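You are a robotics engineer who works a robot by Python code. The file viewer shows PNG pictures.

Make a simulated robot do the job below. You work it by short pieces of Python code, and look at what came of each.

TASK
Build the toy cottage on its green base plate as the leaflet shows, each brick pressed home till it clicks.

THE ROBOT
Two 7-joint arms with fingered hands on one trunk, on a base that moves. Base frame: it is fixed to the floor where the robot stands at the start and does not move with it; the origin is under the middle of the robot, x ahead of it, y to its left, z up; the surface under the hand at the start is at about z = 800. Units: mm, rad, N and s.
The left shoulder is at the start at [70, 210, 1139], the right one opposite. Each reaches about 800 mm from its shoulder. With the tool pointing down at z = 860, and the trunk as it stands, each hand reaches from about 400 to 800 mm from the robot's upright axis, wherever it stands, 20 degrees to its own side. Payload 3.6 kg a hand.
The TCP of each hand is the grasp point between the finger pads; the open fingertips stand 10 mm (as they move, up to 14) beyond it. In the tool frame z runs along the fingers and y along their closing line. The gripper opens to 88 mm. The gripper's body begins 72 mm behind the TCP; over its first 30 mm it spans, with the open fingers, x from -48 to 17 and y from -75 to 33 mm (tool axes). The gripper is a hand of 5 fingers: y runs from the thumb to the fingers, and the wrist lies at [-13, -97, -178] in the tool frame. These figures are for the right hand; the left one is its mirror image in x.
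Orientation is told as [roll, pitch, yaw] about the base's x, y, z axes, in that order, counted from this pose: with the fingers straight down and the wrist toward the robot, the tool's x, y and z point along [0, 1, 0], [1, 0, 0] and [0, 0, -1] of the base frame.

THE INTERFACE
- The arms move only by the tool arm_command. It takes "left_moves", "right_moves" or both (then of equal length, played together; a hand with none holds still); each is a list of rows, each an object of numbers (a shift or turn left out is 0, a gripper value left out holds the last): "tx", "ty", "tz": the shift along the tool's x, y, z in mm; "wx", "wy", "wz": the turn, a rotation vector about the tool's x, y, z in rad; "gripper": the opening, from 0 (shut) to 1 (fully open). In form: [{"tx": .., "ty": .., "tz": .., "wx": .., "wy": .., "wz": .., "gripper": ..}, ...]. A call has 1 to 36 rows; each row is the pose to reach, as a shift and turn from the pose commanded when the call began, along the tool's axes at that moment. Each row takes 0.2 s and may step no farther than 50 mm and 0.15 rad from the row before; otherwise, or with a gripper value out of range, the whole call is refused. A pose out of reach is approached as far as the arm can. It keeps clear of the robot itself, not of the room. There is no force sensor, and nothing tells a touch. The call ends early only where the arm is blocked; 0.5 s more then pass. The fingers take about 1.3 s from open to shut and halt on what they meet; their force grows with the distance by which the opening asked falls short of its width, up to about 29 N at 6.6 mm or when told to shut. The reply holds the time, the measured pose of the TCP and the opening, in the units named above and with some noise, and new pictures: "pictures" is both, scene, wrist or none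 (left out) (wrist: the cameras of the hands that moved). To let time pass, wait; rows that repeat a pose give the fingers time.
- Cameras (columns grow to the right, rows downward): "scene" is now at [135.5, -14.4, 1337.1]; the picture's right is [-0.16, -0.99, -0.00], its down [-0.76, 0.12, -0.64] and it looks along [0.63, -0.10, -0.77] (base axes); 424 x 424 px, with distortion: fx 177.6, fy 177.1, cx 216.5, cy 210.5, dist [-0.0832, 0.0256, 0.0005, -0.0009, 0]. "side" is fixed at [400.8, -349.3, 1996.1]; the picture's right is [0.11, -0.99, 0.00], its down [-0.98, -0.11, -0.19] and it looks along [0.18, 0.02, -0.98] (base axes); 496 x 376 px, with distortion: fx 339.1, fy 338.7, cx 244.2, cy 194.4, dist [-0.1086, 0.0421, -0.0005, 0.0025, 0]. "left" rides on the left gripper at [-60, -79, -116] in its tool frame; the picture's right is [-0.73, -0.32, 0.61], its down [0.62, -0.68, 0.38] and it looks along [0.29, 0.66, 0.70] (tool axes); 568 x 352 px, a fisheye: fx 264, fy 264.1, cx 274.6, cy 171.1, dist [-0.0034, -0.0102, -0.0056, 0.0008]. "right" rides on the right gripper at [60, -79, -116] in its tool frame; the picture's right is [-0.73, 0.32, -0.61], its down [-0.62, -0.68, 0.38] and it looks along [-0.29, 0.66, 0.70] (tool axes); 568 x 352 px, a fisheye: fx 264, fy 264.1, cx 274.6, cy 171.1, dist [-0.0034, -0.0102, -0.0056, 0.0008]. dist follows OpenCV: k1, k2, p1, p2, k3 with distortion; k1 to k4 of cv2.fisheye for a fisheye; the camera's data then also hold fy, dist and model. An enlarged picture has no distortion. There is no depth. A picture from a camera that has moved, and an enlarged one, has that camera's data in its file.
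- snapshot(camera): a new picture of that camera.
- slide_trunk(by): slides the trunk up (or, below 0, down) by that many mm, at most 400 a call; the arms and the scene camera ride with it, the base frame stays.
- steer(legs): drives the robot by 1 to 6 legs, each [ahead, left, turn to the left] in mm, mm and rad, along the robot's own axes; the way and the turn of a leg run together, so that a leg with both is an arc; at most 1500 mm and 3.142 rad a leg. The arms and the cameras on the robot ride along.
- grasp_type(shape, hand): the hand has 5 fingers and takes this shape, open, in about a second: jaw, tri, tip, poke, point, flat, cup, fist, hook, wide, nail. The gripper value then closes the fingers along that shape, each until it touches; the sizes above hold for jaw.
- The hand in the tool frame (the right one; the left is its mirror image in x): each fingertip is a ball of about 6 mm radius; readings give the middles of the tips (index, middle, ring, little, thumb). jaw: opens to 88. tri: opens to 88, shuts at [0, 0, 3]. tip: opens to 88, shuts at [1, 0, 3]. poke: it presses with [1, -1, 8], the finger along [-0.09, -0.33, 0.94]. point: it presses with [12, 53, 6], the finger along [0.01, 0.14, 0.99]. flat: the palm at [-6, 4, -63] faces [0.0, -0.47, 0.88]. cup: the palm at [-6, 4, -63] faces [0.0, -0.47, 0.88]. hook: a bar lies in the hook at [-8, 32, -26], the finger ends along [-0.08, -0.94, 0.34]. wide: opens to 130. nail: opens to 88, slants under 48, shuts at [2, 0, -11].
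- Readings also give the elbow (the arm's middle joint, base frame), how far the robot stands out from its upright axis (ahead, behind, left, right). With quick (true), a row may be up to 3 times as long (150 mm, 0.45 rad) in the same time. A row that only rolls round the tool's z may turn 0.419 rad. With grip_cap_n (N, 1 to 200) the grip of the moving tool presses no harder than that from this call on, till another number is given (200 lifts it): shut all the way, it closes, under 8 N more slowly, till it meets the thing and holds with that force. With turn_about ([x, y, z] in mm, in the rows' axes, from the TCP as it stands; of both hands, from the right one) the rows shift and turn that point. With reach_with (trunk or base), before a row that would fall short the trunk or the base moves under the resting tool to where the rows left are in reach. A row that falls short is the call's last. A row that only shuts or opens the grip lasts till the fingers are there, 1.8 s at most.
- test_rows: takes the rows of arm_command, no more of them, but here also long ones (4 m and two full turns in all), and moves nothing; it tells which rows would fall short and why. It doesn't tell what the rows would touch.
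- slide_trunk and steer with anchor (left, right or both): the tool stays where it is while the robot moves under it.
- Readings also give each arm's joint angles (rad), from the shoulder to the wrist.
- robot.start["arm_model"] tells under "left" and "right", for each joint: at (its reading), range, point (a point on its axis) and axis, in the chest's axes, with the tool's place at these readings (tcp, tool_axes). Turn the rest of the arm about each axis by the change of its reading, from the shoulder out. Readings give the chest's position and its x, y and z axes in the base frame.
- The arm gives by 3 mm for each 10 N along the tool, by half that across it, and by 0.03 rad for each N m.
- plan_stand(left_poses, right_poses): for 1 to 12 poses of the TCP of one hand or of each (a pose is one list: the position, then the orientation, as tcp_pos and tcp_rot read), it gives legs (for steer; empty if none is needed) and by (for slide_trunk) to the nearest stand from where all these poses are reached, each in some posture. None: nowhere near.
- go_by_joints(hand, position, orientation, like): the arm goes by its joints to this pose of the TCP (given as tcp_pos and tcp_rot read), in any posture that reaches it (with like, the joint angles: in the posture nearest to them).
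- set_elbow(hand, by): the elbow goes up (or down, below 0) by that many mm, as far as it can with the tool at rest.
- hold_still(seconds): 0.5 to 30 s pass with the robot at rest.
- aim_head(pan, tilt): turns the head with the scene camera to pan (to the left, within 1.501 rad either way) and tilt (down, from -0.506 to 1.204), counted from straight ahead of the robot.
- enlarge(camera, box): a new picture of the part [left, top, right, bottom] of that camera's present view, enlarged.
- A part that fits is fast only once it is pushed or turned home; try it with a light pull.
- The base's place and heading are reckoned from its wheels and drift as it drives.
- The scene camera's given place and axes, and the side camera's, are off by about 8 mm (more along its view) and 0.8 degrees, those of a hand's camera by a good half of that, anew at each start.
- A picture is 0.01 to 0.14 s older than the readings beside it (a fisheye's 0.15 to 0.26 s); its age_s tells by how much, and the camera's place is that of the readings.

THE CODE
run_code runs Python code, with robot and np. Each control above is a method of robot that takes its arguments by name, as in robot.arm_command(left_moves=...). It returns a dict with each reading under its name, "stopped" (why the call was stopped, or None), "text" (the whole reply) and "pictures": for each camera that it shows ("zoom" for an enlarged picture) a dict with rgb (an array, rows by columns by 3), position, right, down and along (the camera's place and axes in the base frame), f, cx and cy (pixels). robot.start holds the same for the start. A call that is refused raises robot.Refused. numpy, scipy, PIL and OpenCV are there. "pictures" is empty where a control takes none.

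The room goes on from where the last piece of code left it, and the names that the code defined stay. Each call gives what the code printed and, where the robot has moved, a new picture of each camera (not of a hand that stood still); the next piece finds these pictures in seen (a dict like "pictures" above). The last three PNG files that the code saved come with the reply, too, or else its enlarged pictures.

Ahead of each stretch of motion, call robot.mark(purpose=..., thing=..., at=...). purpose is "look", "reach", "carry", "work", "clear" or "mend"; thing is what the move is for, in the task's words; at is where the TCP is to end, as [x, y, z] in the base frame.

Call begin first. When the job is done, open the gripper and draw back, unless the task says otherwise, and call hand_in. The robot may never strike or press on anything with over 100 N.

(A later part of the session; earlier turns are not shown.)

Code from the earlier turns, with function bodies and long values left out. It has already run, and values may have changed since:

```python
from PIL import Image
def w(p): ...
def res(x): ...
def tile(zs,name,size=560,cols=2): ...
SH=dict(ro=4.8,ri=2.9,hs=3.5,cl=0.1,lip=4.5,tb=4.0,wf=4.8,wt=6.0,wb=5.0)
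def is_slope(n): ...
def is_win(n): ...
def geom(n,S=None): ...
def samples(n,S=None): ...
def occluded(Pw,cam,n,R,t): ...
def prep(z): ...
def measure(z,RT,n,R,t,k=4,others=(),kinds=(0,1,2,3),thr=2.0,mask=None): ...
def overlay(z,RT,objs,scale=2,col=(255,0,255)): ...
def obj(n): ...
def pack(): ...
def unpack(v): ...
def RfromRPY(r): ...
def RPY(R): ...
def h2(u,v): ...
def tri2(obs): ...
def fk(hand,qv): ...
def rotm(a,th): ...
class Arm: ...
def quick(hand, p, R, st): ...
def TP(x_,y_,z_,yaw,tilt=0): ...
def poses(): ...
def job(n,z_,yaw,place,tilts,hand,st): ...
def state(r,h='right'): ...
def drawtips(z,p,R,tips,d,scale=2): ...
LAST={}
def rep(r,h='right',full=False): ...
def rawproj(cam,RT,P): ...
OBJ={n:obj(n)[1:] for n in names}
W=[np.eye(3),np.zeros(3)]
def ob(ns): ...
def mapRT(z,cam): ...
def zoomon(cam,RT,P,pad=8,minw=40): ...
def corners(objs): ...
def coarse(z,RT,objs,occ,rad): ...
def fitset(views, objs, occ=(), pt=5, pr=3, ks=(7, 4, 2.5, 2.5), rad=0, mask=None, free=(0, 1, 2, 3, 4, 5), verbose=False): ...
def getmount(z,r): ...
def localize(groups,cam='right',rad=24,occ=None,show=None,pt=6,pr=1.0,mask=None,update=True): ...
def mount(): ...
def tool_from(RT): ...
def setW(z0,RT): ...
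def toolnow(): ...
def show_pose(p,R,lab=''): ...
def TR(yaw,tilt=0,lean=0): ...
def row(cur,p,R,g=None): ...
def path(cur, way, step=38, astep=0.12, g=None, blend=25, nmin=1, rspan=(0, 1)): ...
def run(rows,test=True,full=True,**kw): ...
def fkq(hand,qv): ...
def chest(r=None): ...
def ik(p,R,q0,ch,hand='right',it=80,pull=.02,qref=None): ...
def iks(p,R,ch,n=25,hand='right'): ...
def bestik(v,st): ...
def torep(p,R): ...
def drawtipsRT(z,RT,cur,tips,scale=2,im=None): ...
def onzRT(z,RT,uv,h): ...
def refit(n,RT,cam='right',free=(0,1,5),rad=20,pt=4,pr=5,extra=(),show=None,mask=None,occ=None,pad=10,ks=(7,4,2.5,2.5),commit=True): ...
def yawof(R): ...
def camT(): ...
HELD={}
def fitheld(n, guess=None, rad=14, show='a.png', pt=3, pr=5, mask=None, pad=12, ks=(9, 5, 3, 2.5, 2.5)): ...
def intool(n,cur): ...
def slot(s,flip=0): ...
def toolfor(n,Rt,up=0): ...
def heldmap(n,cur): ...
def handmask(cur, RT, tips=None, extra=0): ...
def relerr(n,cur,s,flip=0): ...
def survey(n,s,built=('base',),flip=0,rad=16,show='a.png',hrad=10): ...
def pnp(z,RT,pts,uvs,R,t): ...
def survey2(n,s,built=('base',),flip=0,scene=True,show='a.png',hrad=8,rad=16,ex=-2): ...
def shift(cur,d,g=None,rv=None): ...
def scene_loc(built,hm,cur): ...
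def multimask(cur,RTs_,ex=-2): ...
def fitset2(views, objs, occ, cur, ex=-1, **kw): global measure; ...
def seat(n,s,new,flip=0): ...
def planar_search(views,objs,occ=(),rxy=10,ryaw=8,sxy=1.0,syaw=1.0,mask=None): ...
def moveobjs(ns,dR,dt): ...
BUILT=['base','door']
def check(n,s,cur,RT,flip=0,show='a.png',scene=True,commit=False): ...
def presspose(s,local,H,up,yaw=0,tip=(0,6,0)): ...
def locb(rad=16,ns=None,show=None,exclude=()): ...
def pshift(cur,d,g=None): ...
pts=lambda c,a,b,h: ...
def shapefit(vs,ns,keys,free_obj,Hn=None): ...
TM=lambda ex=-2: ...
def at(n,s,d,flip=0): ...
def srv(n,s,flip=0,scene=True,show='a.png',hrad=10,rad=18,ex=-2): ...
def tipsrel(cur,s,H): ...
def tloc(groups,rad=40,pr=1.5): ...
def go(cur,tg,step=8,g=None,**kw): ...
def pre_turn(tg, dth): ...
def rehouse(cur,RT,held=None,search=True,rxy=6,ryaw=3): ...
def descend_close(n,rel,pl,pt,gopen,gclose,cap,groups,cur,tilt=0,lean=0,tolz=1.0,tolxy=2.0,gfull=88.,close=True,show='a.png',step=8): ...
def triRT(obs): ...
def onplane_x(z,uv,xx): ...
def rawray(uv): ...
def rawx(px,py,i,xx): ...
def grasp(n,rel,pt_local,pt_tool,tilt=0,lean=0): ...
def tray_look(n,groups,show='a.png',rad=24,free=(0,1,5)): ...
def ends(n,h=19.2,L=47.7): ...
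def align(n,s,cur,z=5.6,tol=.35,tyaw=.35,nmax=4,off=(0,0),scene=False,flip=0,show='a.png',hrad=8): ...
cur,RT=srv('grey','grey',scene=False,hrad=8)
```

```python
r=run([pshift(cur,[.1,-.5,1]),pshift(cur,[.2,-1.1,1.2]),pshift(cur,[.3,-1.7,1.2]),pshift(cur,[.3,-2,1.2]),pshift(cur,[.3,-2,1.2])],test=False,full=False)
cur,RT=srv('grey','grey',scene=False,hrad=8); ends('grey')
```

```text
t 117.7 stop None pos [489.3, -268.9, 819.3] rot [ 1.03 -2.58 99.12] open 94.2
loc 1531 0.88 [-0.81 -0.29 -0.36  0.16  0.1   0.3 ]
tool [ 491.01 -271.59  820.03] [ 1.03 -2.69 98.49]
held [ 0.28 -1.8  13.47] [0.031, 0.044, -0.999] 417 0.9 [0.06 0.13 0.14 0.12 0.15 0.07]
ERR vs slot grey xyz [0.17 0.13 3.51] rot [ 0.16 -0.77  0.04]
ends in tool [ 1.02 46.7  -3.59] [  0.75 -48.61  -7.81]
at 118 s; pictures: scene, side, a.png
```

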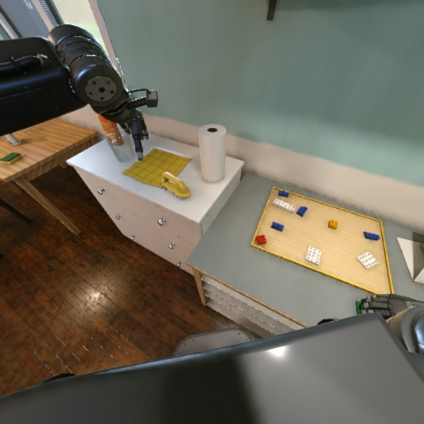

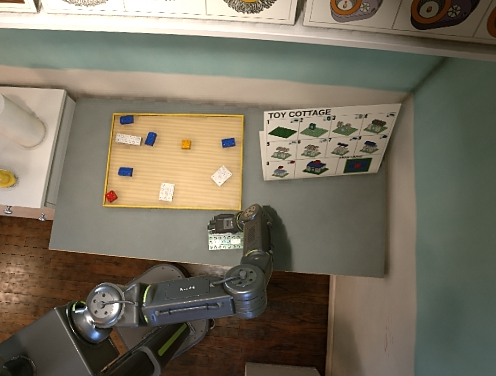

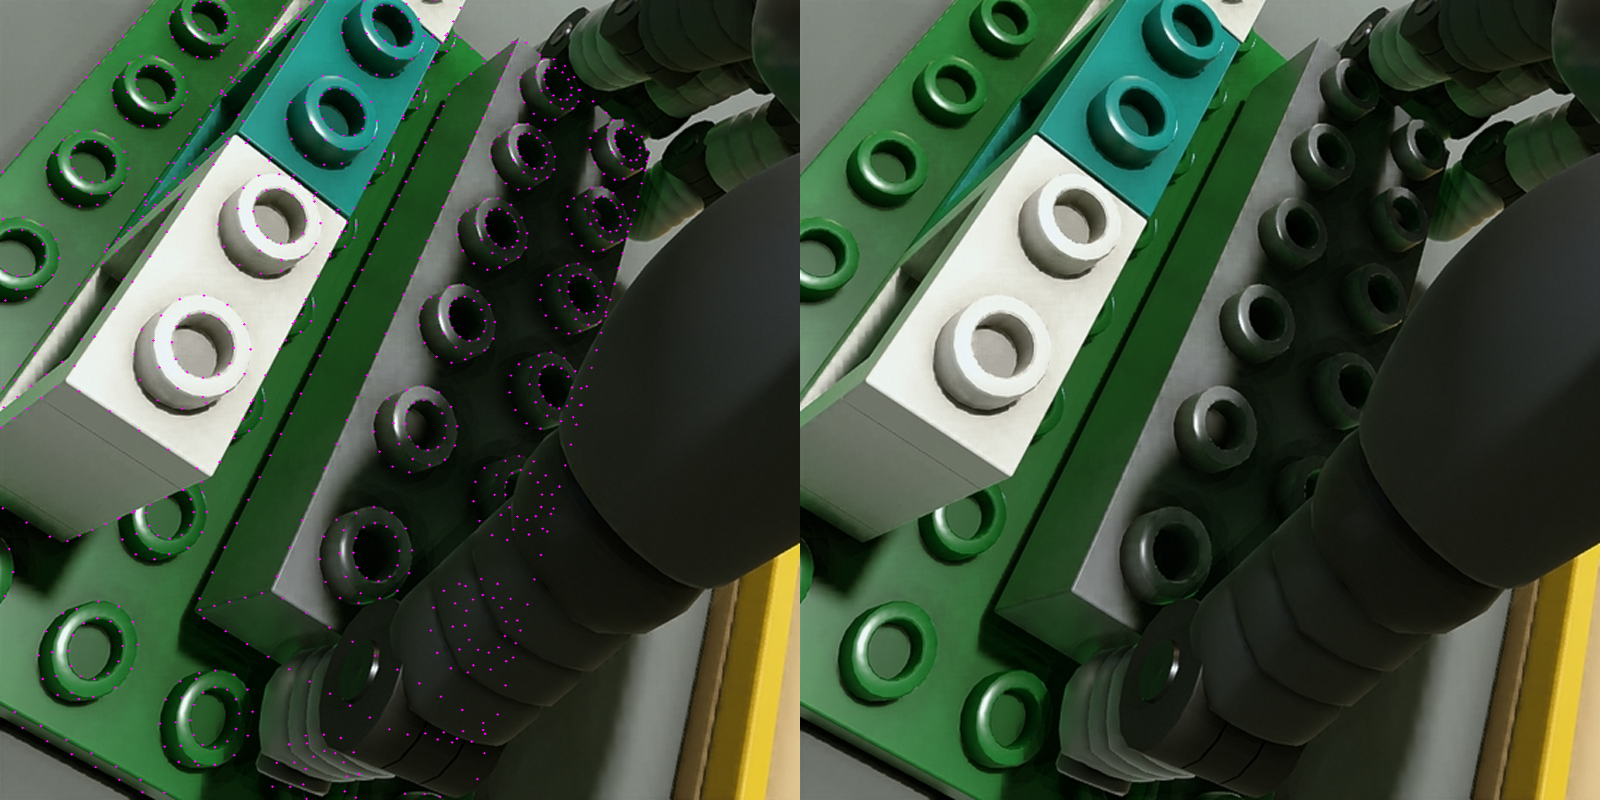

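```python
OBJ['grey']=heldmap('grey',cur)[1:]; BUILT.append('grey')
def presspose(s,local,H,up,yaw=0,tip=(0,0,0),tilt=0,lean=0):
    Rs,ts=slot(s); Rb=OBJ['base'][0]; R=TR(yawof(Rb)+yaw,tilt,lean)
    return ts+Rb@np.array([local[0],local[1],H+up])-R@np.array(tip,float),R
tg=presspose('grey',(0,0),23.4+3,12+6,yaw=90,tip=(-1,0,0))
rows=[pshift(cur,[0,.4,-1.5]),pshift(cur,[0,.4,-3.5]),pshift(cur,[0,.4,-3.5]),pshift(cur,[0,.4,0]),pshift(cur,[0,.4,0],g=112/130),pshift(cur,[0,.4,0],g=112/130),pshift(cur,[0,.4,12]),row(cur,tg[0]+[0,0,2],tg[1]),row(cur,tg[0]+[0,0,2],tg[1],69/130),row(cur,*tg),row(cur,*tg)]
r=run(rows,test=False,grip_cap_n=200)
cur,RT=locb(exclude=['grey']); tipsrel(cur,'grey',23.4)
new=check('grey','grey',cur,RT,scene=False,commit=True)
```

```text
t 122.7 stop None pos [489.5, -268.9, 847.0] rot [ 0.17  0.17 99.47] open 67.8
 tips [[5.4, 41.4, 3.3], [-9.2, 39.2, 2.8], [-23.1, 39.8, -0.3], [-35.0, 40.9, -12.2], [0.3, -41.0, 2.2]] 
 q [1.288, 2.173, -2.136, 1.689, 2.484, -0.977, -2.152] elbow [312.4, -358.6, 1234.4] base [67.7, 58.5, 0.701] chest [68.4, 58.6, 1205.6]
loc {'n': 1111, 'inl': 0.89, 'v': array([-0.26,  2.95,  0.08,  0.02,  0.1 , -0.5 ]), 'sd': array([0.02, 0.04, 0.08, 0.06, 0.05, 0.03])}
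tool [ 490.37 -275.35  847.68] [ 0.12  0.06 99.3 ]
tips rel. top [[-6.4, 39.0, 18.0], [8.3, 37.0, 18.4], [-0.3, -43.3, 19.1]]
  {'n': 434, 'inl': 0.94, 'v': array([-0.18, -0.17, -0.25,  0.43, -0.84, -0.03]), 'sd': array([0.05, 0.08, 0.12, 0.11, 0.15, 0.06])}
SEAT grey xyz [0.12 0.04 3.26] rot [ 0.46 -1.66  0.01]
at 123 s; pictures: scene, right, side, a.png
```

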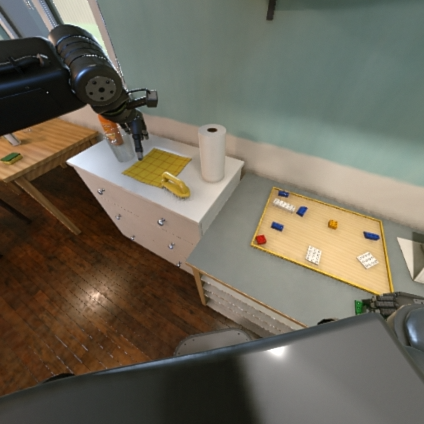

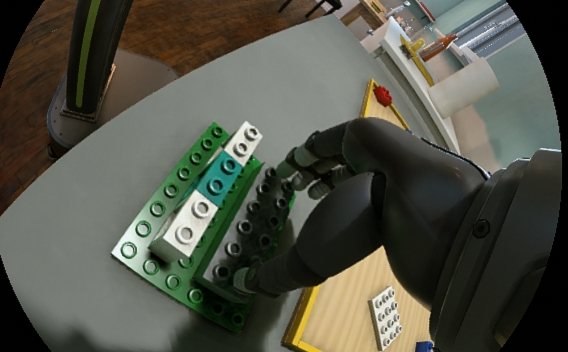

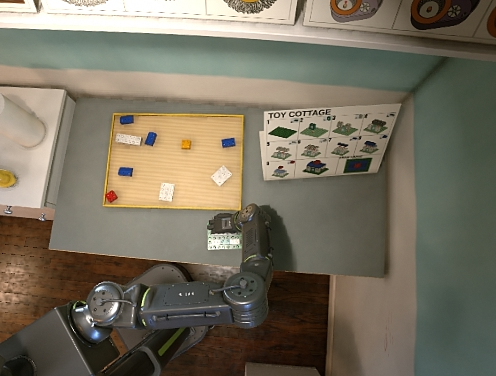

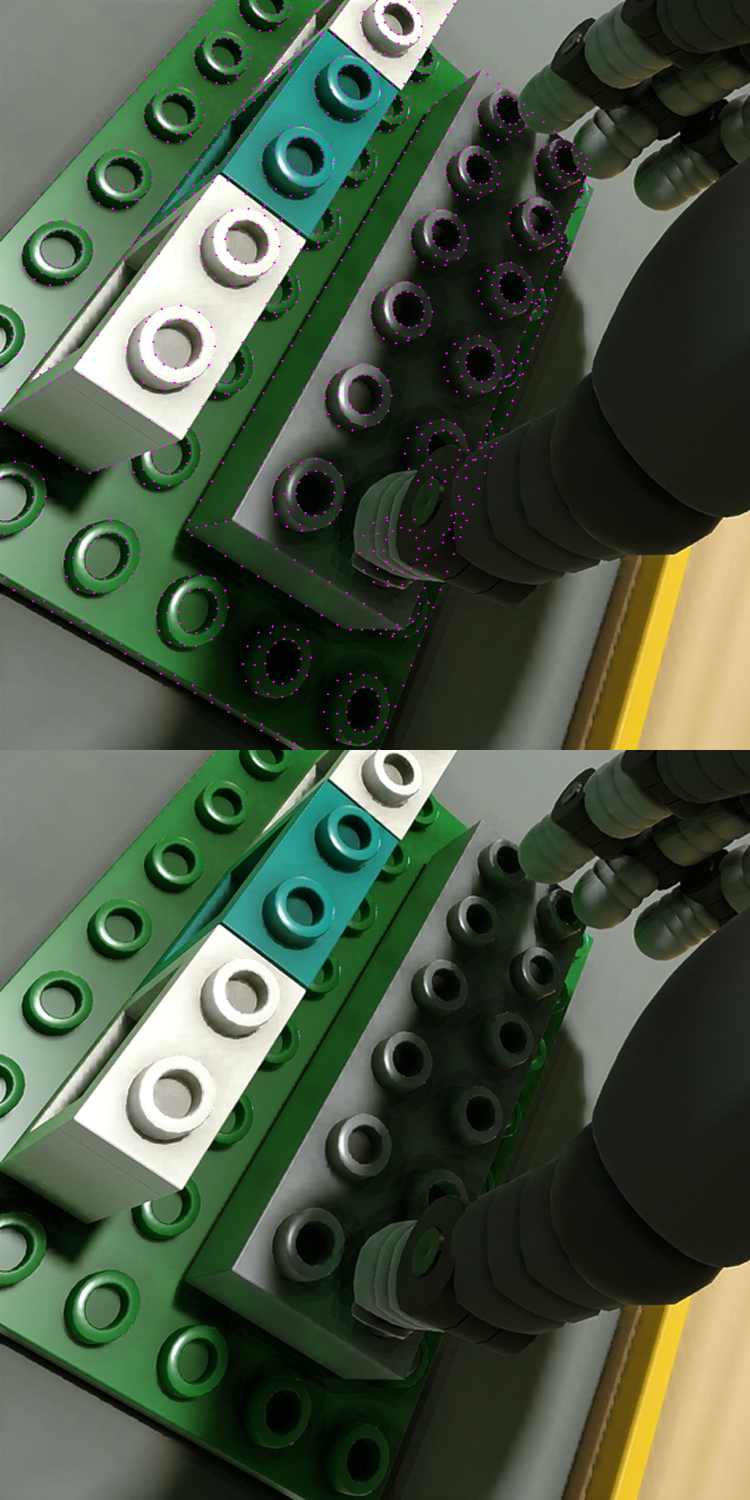

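```python
z_before=cur[0][2]
r=run([pshift(cur,[0,2.5,-2]),pshift(cur,[0,3.3,-5])]+[pshift(cur,[0,3.3,-d]) for d in(9,13,17,21,21)],test=False)
cur,RT=locb(exclude=['grey']); tipsrel(cur,'grey',23.4); print('overdrive',21-(z_before-cur[0][2]))
new=check('grey','grey',cur,RT,scene=False,commit=True)
```

```text
t 124.6 stop None pos [489.6, -265.9, 838.0] rot [-0.52 -0.69 99.24] open 69.4
 tips [[5.7, 40.3, 2.9], [-9.2, 39.3, 1.9], [-23.1, 39.8, -0.3], [-35.0, 40.9, -12.2], [-0.9, -42.8, 2.5]] 
 q [1.332, 2.152, -2.187, 1.663, 2.503, -0.969, -2.178] elbow [312.1, -359.9, 1224.6] base [67.7, 58.4, 0.701] chest [63.4, 60.5, 1205.7]
loc {'n': 1115, 'inl': 0.91, 'v': array([-0.87,  0.84, -0.36,  0.22, -0.12,  0.06]), 'sd': array([0.02, 0.03, 0.07, 0.06, 0.05, 0.03])}
tool [ 489.91 -270.39  838.77] [-0.47 -0.55 99.06]
tips rel. top [[-6.2, 42.9, 9.8], [8.7, 42.0, 10.9], [1.0, -40.1, 9.5]]
overdrive 12.087410809461062
  {'n': 414, 'inl': 0.9, 'v': array([ 0.21,  0.4 , -1.33, -2.71,  1.19,  0.09]), 'sd': array([0.06, 0.08, 0.12, 0.11, 0.16, 0.06])}
SEAT grey xyz [ 0.13 -0.02  1.93] rot [-2.04 -0.08  0.13]
at 125 s; pictures: scene, right, left, side, a.png
```

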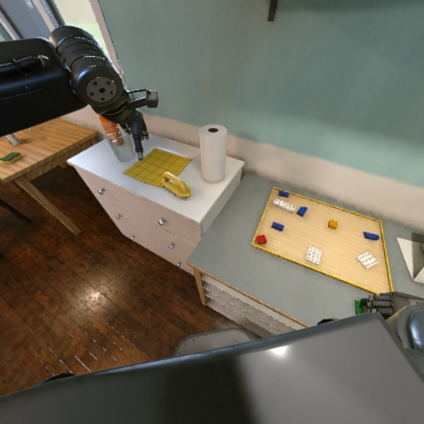

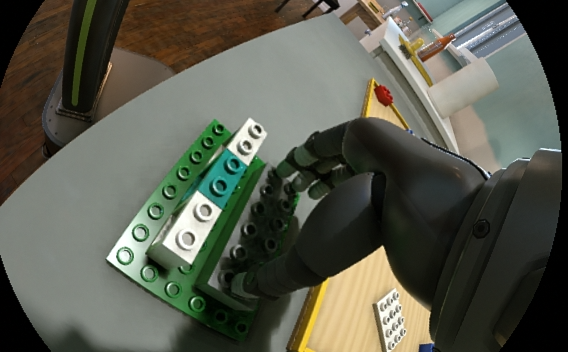

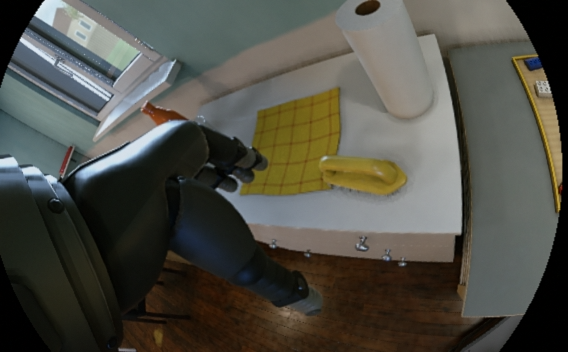

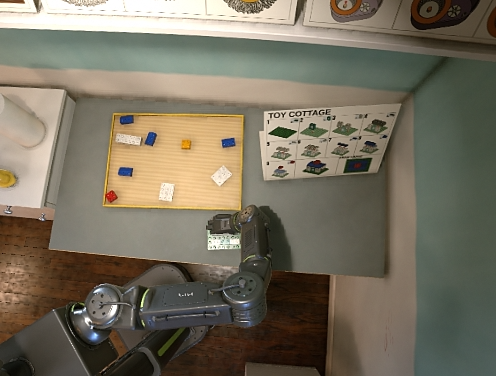

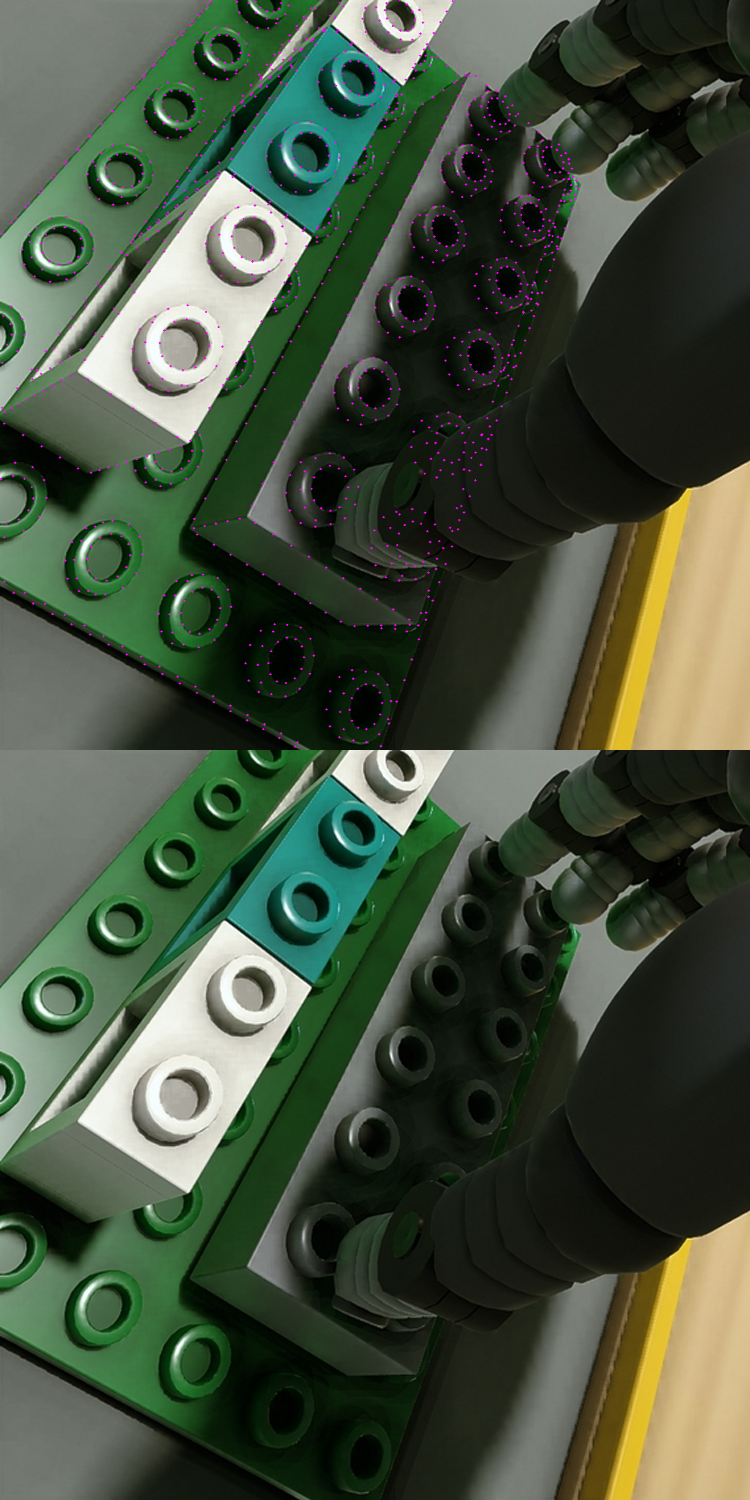

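```python
import inspect
print(cur)
for k,v in OBJ.items(): print(k,v[1].round(1),round(yawof(v[0]),2))
print(BUILT, HELD)
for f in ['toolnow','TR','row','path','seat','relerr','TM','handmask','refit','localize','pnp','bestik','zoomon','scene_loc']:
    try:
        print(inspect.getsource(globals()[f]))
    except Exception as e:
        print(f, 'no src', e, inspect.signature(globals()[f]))
print(LAST['r']['text'])
print(SH)
```

```text
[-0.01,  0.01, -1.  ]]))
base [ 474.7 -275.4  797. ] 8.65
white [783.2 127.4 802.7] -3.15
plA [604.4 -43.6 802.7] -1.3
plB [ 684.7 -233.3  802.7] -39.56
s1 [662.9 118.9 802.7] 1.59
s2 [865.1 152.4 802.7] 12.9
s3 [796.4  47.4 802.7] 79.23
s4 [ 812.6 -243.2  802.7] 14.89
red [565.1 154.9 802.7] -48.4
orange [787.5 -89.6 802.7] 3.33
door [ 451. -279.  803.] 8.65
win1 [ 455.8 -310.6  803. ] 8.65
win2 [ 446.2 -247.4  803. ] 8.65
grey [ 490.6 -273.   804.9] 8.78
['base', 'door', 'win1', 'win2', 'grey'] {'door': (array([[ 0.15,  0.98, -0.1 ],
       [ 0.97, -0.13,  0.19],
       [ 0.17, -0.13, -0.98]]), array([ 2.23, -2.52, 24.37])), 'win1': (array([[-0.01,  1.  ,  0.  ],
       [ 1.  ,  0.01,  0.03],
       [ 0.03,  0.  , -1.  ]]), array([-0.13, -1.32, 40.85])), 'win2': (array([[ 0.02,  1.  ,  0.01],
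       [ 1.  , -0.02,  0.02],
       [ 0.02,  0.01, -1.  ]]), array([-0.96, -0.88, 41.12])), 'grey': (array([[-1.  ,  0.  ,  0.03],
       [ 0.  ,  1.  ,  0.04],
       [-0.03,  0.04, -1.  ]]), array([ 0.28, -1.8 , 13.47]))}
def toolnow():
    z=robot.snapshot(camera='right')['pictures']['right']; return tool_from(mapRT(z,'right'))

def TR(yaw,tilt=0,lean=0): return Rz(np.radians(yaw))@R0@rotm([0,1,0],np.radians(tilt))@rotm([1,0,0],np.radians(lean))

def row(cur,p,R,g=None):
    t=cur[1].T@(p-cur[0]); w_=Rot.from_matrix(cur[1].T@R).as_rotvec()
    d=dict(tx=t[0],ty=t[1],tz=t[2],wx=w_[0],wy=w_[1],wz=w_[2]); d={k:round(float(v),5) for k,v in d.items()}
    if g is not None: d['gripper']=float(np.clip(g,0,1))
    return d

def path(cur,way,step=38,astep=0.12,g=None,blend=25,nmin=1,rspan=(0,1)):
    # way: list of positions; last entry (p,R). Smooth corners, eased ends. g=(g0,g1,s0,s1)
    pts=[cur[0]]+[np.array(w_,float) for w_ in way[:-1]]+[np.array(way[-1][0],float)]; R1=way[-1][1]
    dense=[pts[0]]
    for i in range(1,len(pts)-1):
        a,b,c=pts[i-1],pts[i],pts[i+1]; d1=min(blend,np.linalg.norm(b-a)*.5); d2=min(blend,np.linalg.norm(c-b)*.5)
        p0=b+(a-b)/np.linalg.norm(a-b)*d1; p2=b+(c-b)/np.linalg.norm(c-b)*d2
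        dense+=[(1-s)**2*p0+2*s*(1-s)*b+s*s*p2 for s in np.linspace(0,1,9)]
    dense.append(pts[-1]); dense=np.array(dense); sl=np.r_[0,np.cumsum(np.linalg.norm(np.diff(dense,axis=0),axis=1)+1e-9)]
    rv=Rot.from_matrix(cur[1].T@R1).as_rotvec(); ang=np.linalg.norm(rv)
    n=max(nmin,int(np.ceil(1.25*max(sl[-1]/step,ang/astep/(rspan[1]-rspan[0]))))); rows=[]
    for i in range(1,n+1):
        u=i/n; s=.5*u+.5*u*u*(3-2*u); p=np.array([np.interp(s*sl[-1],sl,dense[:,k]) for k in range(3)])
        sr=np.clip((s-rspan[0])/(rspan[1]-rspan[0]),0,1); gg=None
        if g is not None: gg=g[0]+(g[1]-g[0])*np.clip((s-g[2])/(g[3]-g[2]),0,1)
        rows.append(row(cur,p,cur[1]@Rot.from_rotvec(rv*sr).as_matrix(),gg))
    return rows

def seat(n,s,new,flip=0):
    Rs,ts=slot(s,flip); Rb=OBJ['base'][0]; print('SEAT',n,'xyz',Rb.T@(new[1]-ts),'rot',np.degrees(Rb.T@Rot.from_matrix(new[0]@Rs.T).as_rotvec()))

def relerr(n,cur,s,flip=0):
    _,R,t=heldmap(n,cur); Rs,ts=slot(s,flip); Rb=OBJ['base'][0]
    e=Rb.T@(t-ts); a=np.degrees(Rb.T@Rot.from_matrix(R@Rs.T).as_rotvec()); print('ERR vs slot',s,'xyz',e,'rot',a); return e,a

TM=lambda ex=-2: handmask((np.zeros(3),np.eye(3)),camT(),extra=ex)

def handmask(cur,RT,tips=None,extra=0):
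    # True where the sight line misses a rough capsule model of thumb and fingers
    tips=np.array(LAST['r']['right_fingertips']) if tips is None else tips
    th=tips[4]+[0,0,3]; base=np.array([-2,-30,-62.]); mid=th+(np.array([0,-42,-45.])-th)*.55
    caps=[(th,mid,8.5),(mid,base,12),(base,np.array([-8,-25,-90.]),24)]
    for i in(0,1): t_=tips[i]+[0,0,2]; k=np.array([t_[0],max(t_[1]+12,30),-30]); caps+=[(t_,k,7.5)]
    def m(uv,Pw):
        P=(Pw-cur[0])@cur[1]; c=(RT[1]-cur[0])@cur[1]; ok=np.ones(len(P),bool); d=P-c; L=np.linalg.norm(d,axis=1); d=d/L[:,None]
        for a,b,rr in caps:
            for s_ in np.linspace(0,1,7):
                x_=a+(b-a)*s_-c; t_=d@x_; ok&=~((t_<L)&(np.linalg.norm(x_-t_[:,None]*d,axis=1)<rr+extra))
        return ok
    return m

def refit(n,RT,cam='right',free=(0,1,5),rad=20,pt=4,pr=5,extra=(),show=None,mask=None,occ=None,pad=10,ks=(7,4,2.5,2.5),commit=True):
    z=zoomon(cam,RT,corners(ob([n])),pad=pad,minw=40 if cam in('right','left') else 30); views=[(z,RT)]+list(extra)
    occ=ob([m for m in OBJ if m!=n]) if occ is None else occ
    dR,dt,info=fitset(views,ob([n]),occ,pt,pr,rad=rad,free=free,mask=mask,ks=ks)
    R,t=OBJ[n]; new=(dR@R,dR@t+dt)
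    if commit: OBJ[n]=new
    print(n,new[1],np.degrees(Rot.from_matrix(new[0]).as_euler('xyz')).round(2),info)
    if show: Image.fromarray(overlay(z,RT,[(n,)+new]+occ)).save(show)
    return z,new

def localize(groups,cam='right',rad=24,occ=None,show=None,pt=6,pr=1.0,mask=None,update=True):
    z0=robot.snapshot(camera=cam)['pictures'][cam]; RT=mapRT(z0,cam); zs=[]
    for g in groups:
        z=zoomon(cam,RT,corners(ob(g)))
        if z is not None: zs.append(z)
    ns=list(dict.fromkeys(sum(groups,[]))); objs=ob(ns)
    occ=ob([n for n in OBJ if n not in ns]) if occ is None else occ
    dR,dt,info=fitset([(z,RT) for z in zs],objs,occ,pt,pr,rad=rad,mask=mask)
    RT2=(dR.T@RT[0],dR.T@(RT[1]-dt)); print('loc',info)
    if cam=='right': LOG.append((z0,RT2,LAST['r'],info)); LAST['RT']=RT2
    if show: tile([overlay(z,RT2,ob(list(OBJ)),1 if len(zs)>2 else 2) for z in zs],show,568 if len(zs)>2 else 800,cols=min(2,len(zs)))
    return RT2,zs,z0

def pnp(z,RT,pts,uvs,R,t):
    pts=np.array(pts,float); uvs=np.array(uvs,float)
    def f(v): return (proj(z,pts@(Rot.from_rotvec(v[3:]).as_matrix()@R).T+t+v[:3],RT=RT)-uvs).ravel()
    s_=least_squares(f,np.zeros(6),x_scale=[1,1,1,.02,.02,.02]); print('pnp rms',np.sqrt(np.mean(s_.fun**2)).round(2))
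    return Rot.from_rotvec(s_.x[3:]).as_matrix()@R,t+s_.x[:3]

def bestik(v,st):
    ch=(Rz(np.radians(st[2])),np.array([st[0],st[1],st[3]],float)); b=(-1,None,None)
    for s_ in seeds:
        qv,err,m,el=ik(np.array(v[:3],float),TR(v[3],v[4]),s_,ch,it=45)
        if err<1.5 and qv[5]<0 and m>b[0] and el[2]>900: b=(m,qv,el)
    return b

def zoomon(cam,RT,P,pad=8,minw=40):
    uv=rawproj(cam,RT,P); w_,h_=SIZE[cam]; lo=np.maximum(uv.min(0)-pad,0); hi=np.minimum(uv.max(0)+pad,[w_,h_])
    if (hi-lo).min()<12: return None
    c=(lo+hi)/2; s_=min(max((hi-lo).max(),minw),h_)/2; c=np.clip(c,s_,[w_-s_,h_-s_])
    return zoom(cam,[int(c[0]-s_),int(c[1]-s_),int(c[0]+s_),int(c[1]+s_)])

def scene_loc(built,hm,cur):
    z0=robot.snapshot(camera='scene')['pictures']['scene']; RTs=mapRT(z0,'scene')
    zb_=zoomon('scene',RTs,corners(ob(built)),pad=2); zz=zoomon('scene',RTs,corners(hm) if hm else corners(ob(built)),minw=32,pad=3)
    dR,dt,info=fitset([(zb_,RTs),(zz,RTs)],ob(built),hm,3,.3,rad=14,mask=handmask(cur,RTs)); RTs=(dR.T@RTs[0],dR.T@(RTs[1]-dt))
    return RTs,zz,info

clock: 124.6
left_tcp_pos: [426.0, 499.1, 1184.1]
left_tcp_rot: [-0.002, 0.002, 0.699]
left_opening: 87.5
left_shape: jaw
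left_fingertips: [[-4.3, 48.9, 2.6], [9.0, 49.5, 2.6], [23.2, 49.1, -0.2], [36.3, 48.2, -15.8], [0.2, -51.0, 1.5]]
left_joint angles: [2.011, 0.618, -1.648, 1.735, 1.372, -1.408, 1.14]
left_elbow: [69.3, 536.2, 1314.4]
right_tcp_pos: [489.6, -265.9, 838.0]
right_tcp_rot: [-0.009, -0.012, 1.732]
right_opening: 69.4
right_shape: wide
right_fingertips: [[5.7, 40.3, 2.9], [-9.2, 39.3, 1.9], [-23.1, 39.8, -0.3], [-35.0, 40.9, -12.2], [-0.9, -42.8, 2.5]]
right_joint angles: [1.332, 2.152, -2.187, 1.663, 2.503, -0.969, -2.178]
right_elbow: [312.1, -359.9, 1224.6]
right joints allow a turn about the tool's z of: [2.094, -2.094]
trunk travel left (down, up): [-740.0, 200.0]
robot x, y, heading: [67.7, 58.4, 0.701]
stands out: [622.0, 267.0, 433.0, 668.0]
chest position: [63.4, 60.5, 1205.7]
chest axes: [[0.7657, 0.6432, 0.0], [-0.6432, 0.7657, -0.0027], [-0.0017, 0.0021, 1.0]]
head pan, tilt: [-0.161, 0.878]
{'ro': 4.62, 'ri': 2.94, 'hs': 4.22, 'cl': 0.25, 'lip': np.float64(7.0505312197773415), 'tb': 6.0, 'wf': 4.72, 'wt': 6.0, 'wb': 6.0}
at 125 s; pictures: none, as the robot has not moved
```

```python
cur,RT=locb(exclude=['grey'])
new=check('grey','grey',cur,RT,scene=False,show='a.png')
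z=robot.snapshot(camera='right')['pictures']['right']; Image.fromarray(z['rgb']).resize((1136,704),Image.LANCZOS).save('b.png')
z=robot.snapshot(camera='side')['pictures']['side']; Image.fromarray(z['rgb']).resize((992,752),Image.LANCZOS).save('c.png')
tipsrel(cur,'grey',19.2)
```

```text
loc {'n': 1143, 'inl': 0.9, 'v': array([-0.01,  0.01,  0.04,  0.01, -0.  ,  0.  ]), 'sd': array([0.02, 0.03, 0.07, 0.06, 0.05, 0.03])}
tool [ 489.92 -270.39  838.73] [-0.47 -0.54 99.06]
  {'n': 414, 'inl': 0.92, 'v': array([-0.  , -0.  , -0.05, -0.03,  0.05,  0.02]), 'sd': array([0.05, 0.08, 0.12, 0.11, 0.15, 0.06])}
SEAT grey xyz [ 0.12 -0.03  1.88] rot [-2.06 -0.03  0.15]
tips rel. top [[-6.2, 42.9, 14.0], [8.7, 42.0, 15.1], [1.0, -40.1, 13.6]]
at 125 s; pictures: a.png, b.png, c.png
```

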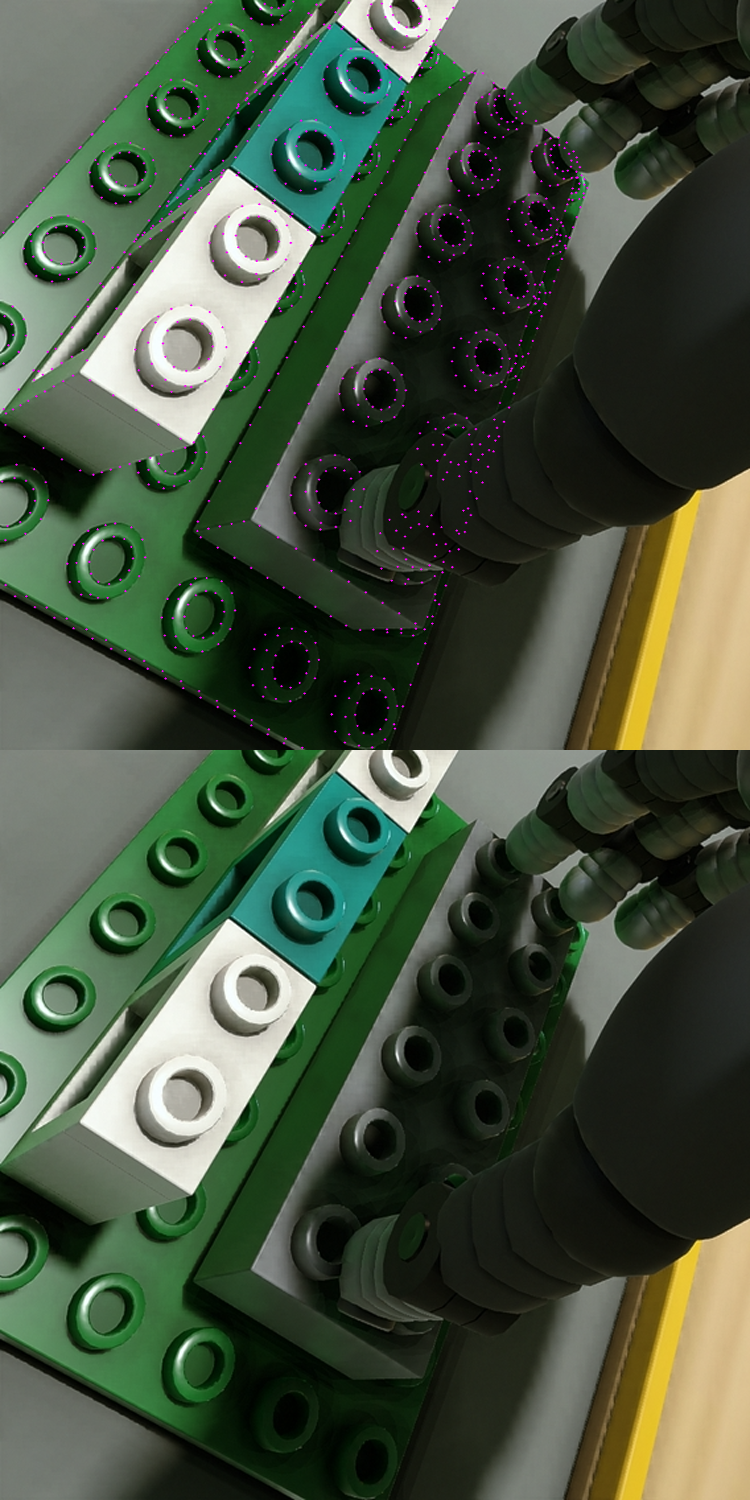

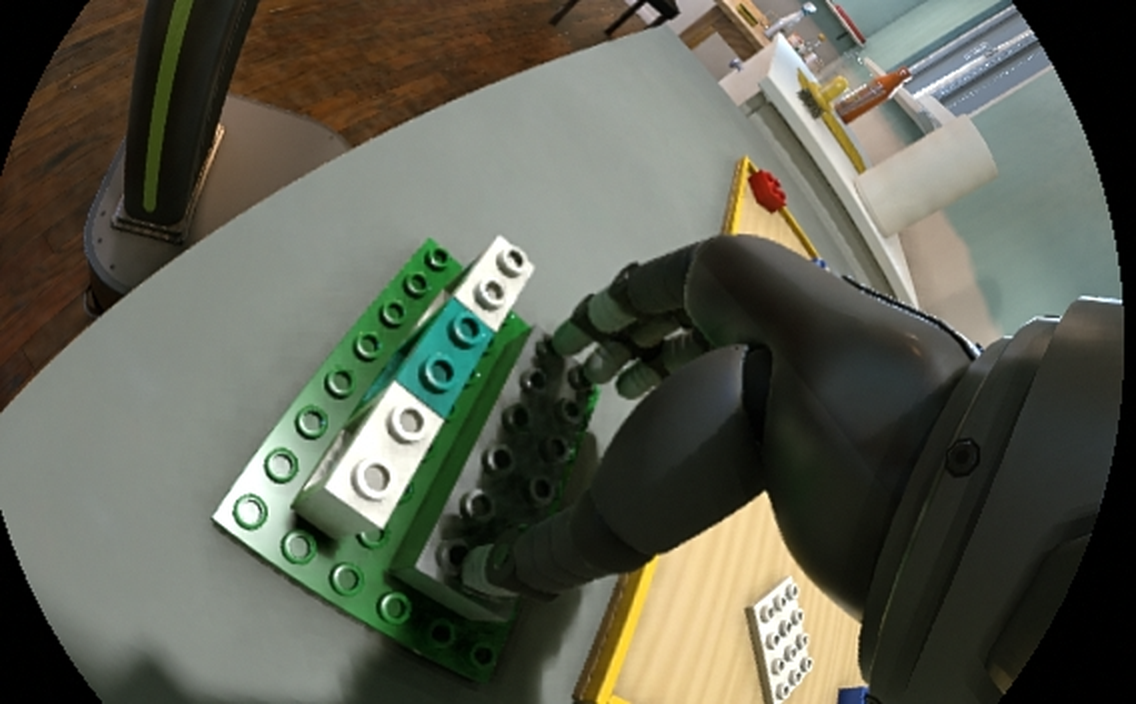

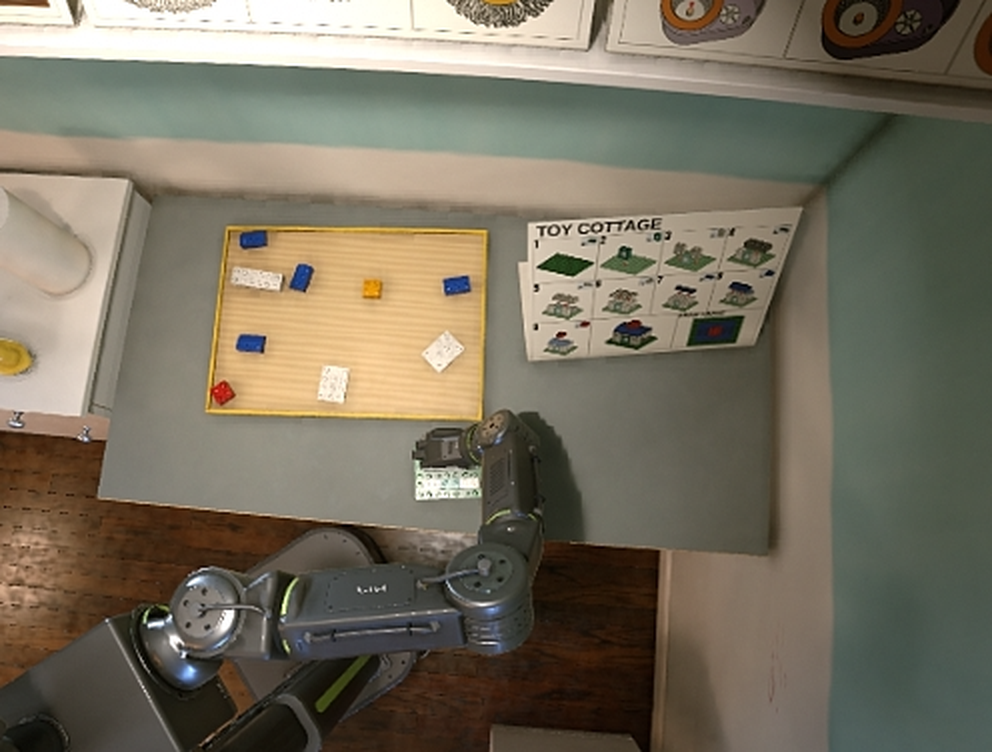

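```python
robot.mark(purpose='work',thing='grey 2x6 brick',at=[489.6,-265.9,835.0])
r=run([dict(tz=1.5,wx=-.025),dict(tz=3,wx=-.05),dict(tz=4,wx=-.06),dict(tz=4,wx=-.06)],test=False)
cur,RT=locb(exclude=['grey'])
new=check('grey','grey',cur,RT,scene=False,show='a.png'); tipsrel(cur,'grey',19.2)
```

```text
t 126.1 stop None pos [488.9, -265.7, 836.6] rot [-0.69 -3.61 99.06] open 70.8
 tips [[5.7, 40.3, 2.9], [-10.6, 39.7, 4.2], [-23.1, 39.8, -0.3], [-35.0, 40.9, -12.2], [0.4, -41.2, 2.5]] 
 q [1.382, 2.149, -2.227, 1.607, 2.545, -1.026, -2.227] elbow [315.2, -359.6, 1216.3] base [67.8, 58.4, 0.701] chest [63.8, 60.6, 1204.8]
loc {'n': 1096, 'inl': 0.89, 'v': array([-0.81, -0.41,  0.83, -0.32,  0.13,  0.11]), 'sd': array([0.02, 0.04, 0.07, 0.06, 0.05, 0.03])}
tool [ 489.69 -272.36  837.75] [-0.87 -3.67 98.89]
  {'n': 401, 'inl': 0.61, 'v': array([-0.13, -0.66, -1.08,  0.04, -0.26, -0.79]), 'sd': array([0.07, 0.12, 0.17, 0.17, 0.19, 0.09])}
SEAT grey xyz [-0.06 -0.65  0.85] rot [-2.04 -0.33 -0.67]
tips rel. top [[-6.5, 41.1, 15.2], [9.8, 40.7, 14.1], [-0.9, -40.2, 10.4]]
at 126 s; pictures: scene, side, a.png
```

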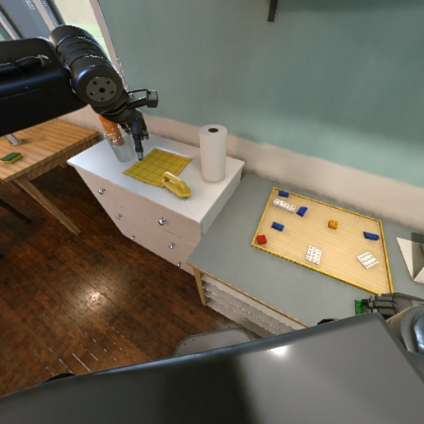

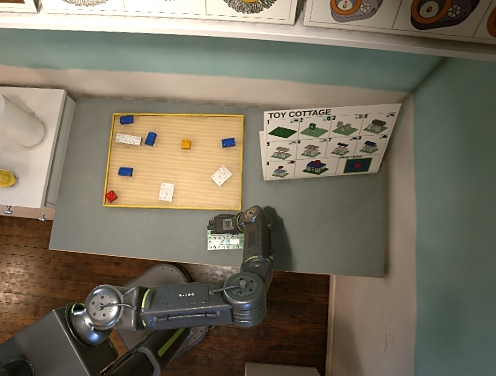

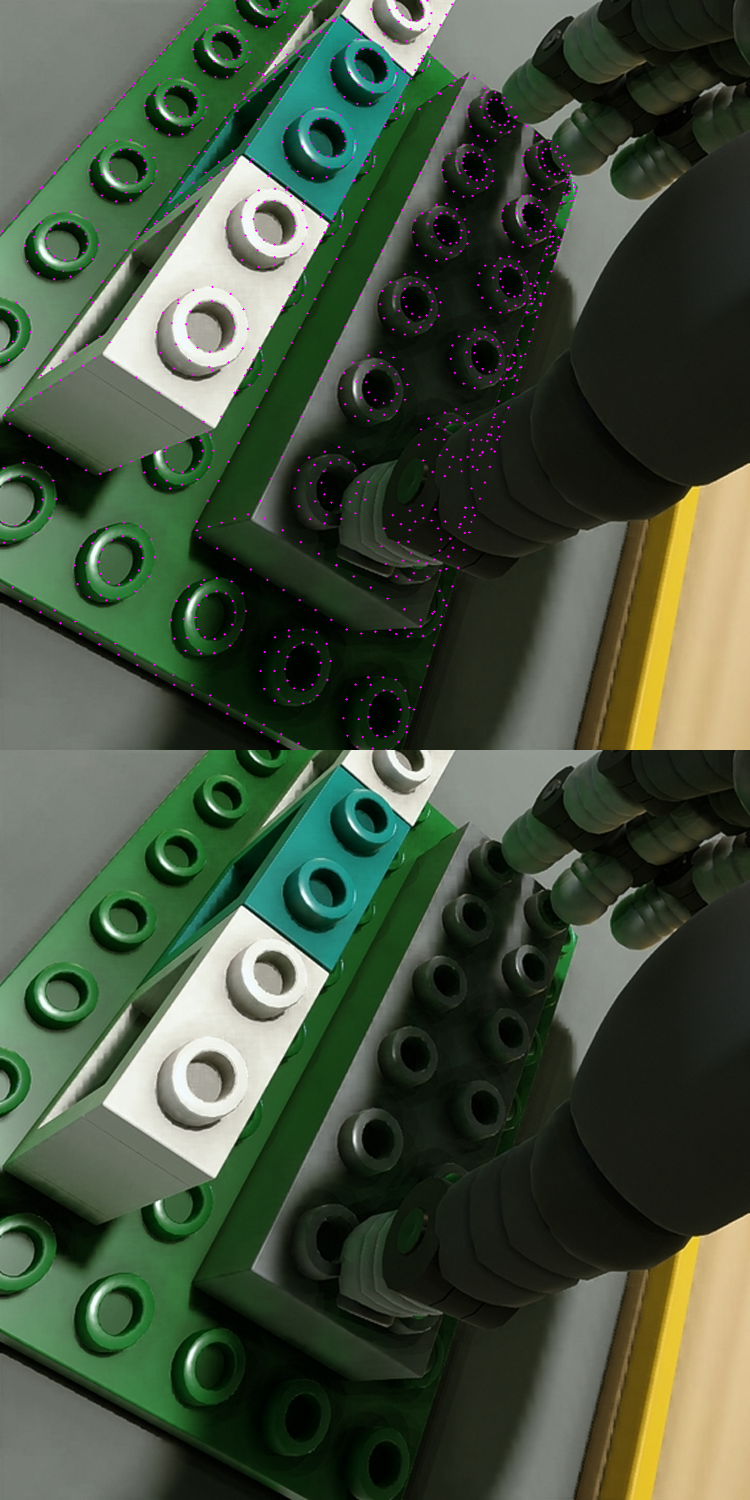

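```python
OBJ['grey']=slot('grey')
cur,RT=locb(exclude=['grey'])
new=check('grey','grey',cur,RT,scene=False,show='a.png')
```

```text
loc {'n': 1120, 'inl': 0.89, 'v': array([-0.  , -0.04,  0.04,  0.  , -0.01,  0.01]), 'sd': array([0.02, 0.04, 0.07, 0.06, 0.05, 0.03])}
tool [ 489.7  -272.32  837.7 ] [-0.87 -3.67 98.88]
  {'n': 371, 'inl': 0.88, 'v': array([ 0.13,  0.04,  0.  ,  0.07, -0.2 ,  0.08]), 'sd': array([0.09, 0.13, 0.15, 0.14, 0.2 , 0.07])}
SEAT grey xyz [0.17 0.03 0.  ] rot [ 0.04 -0.21  0.08]
at 126 s; pictures: a.png
```

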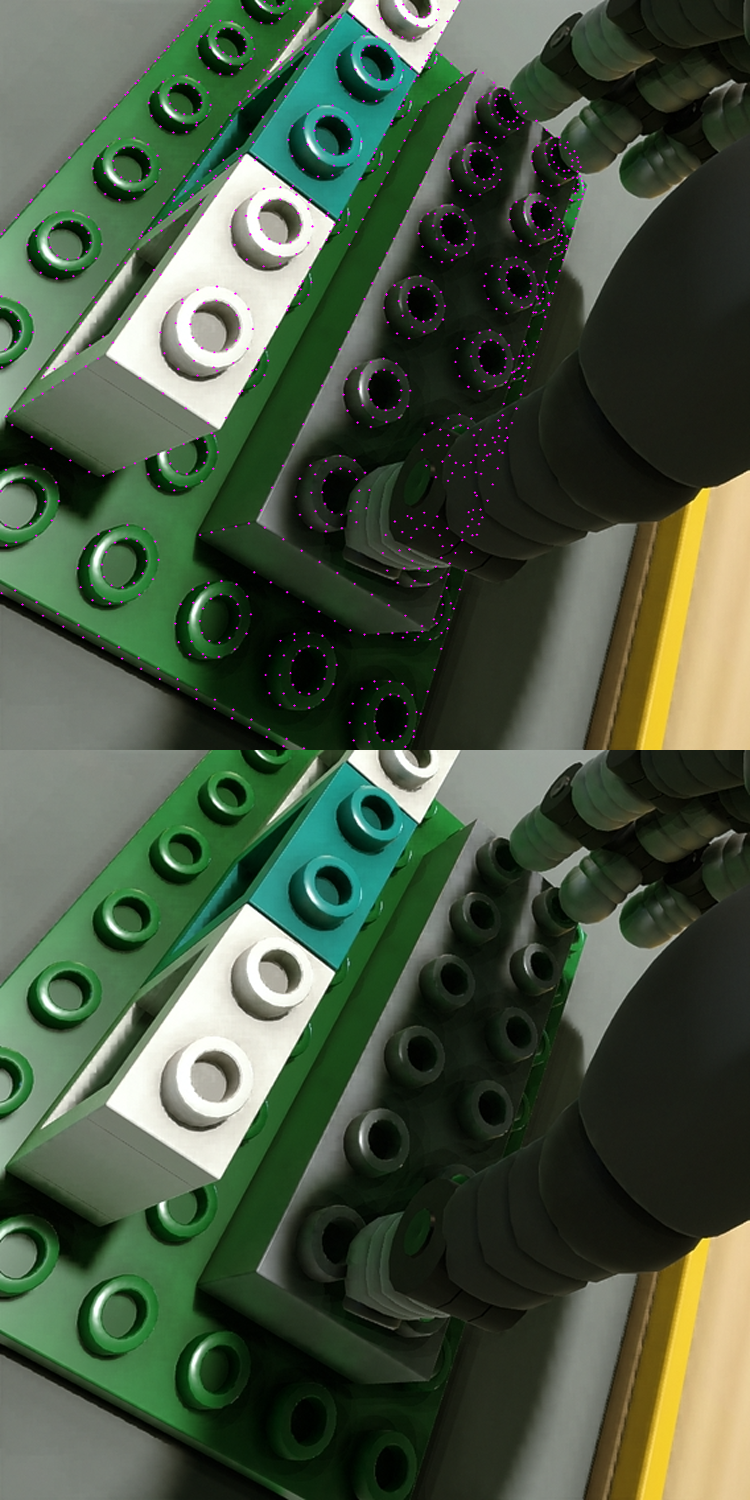

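```python
OBJ['grey']=slot('grey')
print('W',W[1],yawof(W[0]))
T={'white0':(783,127,826,-3,0),'white0hi':(783,127,890,-3,0),'P0':(490,-273,845,8.6,0),'P0hi':(490,-273,890,8.6,0),'plA':(604,-44,815,-1.3,0),'plB':(685,-233,815,-39.6,0),'plL':(471,-252,856,8.6,0),'plR':(478,-299,856,8.6,0),'plRhi':(478,-299,900,8.6,0)}
for cz in (1150,1205,1260):
  print('chest',cz)
  for hd in (0,8,15,22,30,40):
    print(hd,{k:round(float(bestik(v,(68,58,hd,cz))[0]),2) for k,v in T.items()})
```

```text
W [ 4.65  0.6  -1.11] -0.1538710166377558
chest 1150
0 {'white0': -1.0, 'white0hi': -1.0, 'P0': 0.32, 'P0hi': 0.27, 'plA': 0.32, 'plB': 0.29, 'plL': 0.21, 'plR': 0.32, 'plRhi': 0.27}
8 {'white0': 0.17, 'white0hi': 0.37, 'P0': 0.26, 'P0hi': 0.2, 'plA': 0.28, 'plB': 0.26, 'plL': 0.15, 'plR': 0.26, 'plRhi': 0.21}
15 {'white0': 0.49, 'white0hi': 0.41, 'P0': 0.22, 'P0hi': 0.16, 'plA': 0.25, 'plB': 0.24, 'plL': 0.11, 'plR': 0.23, 'plRhi': 0.18}
22 {'white0': 0.44, 'white0hi': 0.37, 'P0': 0.2, 'P0hi': 0.14, 'plA': 0.23, 'plB': 0.24, 'plL': 0.09, 'plR': 0.23, 'plRhi': 0.17}
30 {'white0': 0.39, 'white0hi': 0.33, 'P0': 0.21, 'P0hi': 0.15, 'plA': 0.24, 'plB': 0.28, 'plL': 0.09, 'plR': 0.2, 'plRhi': 0.09}
40 {'white0': 0.36, 'white0hi': 0.28, 'P0': 0.07, 'P0hi': -1.0, 'plA': 0.21, 'plB': 0.44, 'plL': 0.03, 'plR': -1.0, 'plRhi': -1.0}
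chest 1205
0 {'white0': -1.0, 'white0hi': -1.0, 'P0': 0.43, 'P0hi': 0.34, 'plA': 0.36, 'plB': 0.34, 'plL': 0.31, 'plR': 0.42, 'plRhi': 0.34}
8 {'white0': -1.0, 'white0hi': 0.26, 'P0': 0.36, 'P0hi': 0.28, 'plA': 0.32, 'plB': 0.32, 'plL': 0.25, 'plR': 0.36, 'plRhi': 0.28}
15 {'white0': 0.48, 'white0hi': 0.48, 'P0': 0.33, 'P0hi': 0.24, 'plA': 0.3, 'plB': 0.32, 'plL': 0.21, 'plR': 0.33, 'plRhi': 0.25}
22 {'white0': 0.52, 'white0hi': 0.43, 'P0': 0.31, 'P0hi': 0.22, 'plA': 0.29, 'plB': 0.34, 'plL': 0.2, 'plR': 0.32, 'plRhi': 0.24}
30 {'white0': 0.46, 'white0hi': 0.38, 'P0': 0.31, 'P0hi': 0.22, 'plA': 0.3, 'plB': 0.39, 'plL': 0.2, 'plR': 0.33, 'plRhi': 0.22}
40 {'white0': 0.44, 'white0hi': 0.35, 'P0': 0.2, 'P0hi': 0.09, 'plA': 0.34, 'plB': 0.52, 'plL': 0.21, 'plR': 0.09, 'plRhi': 0.01}
chest 1260
0 {'white0': -1.0, 'white0hi': -1.0, 'P0': 0.56, 'P0hi': 0.45, 'plA': 0.42, 'plB': 0.42, 'plL': 0.44, 'plR': 0.54, 'plRhi': 0.44}
8 {'white0': -1.0, 'white0hi': -1.0, 'P0': 0.5, 'P0hi': 0.39, 'plA': 0.39, 'plB': 0.4, 'plL': 0.38, 'plR': 0.49, 'plRhi': 0.38}
15 {'white0': -1.0, 'white0hi': 0.51, 'P0': 0.46, 'P0hi': 0.35, 'plA': 0.37, 'plB': 0.4, 'plL': 0.35, 'plR': 0.46, 'plRhi': 0.36}
22 {'white0': 0.57, 'white0hi': 0.51, 'P0': 0.45, 'P0hi': 0.33, 'plA': 0.36, 'plB': 0.42, 'plL': 0.33, 'plR': 0.45, 'plRhi': 0.35}
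30 {'white0': 0.56, 'white0hi': 0.45, 'P0': 0.35, 'P0hi': 0.34, 'plA': 0.37, 'plB': 0.48, 'plL': 0.34, 'plR': 0.22, 'plRhi': 0.35}
40 {'white0': 0.53, 'white0hi': 0.42, 'P0': 0.09, 'P0hi': 0.22, 'plA': 0.4, 'plB': 0.59, 'plL': 0.12, 'plR': 0.12, 'plRhi': 0.11}
at 126 s; pictures: none, as the robot has not moved
```

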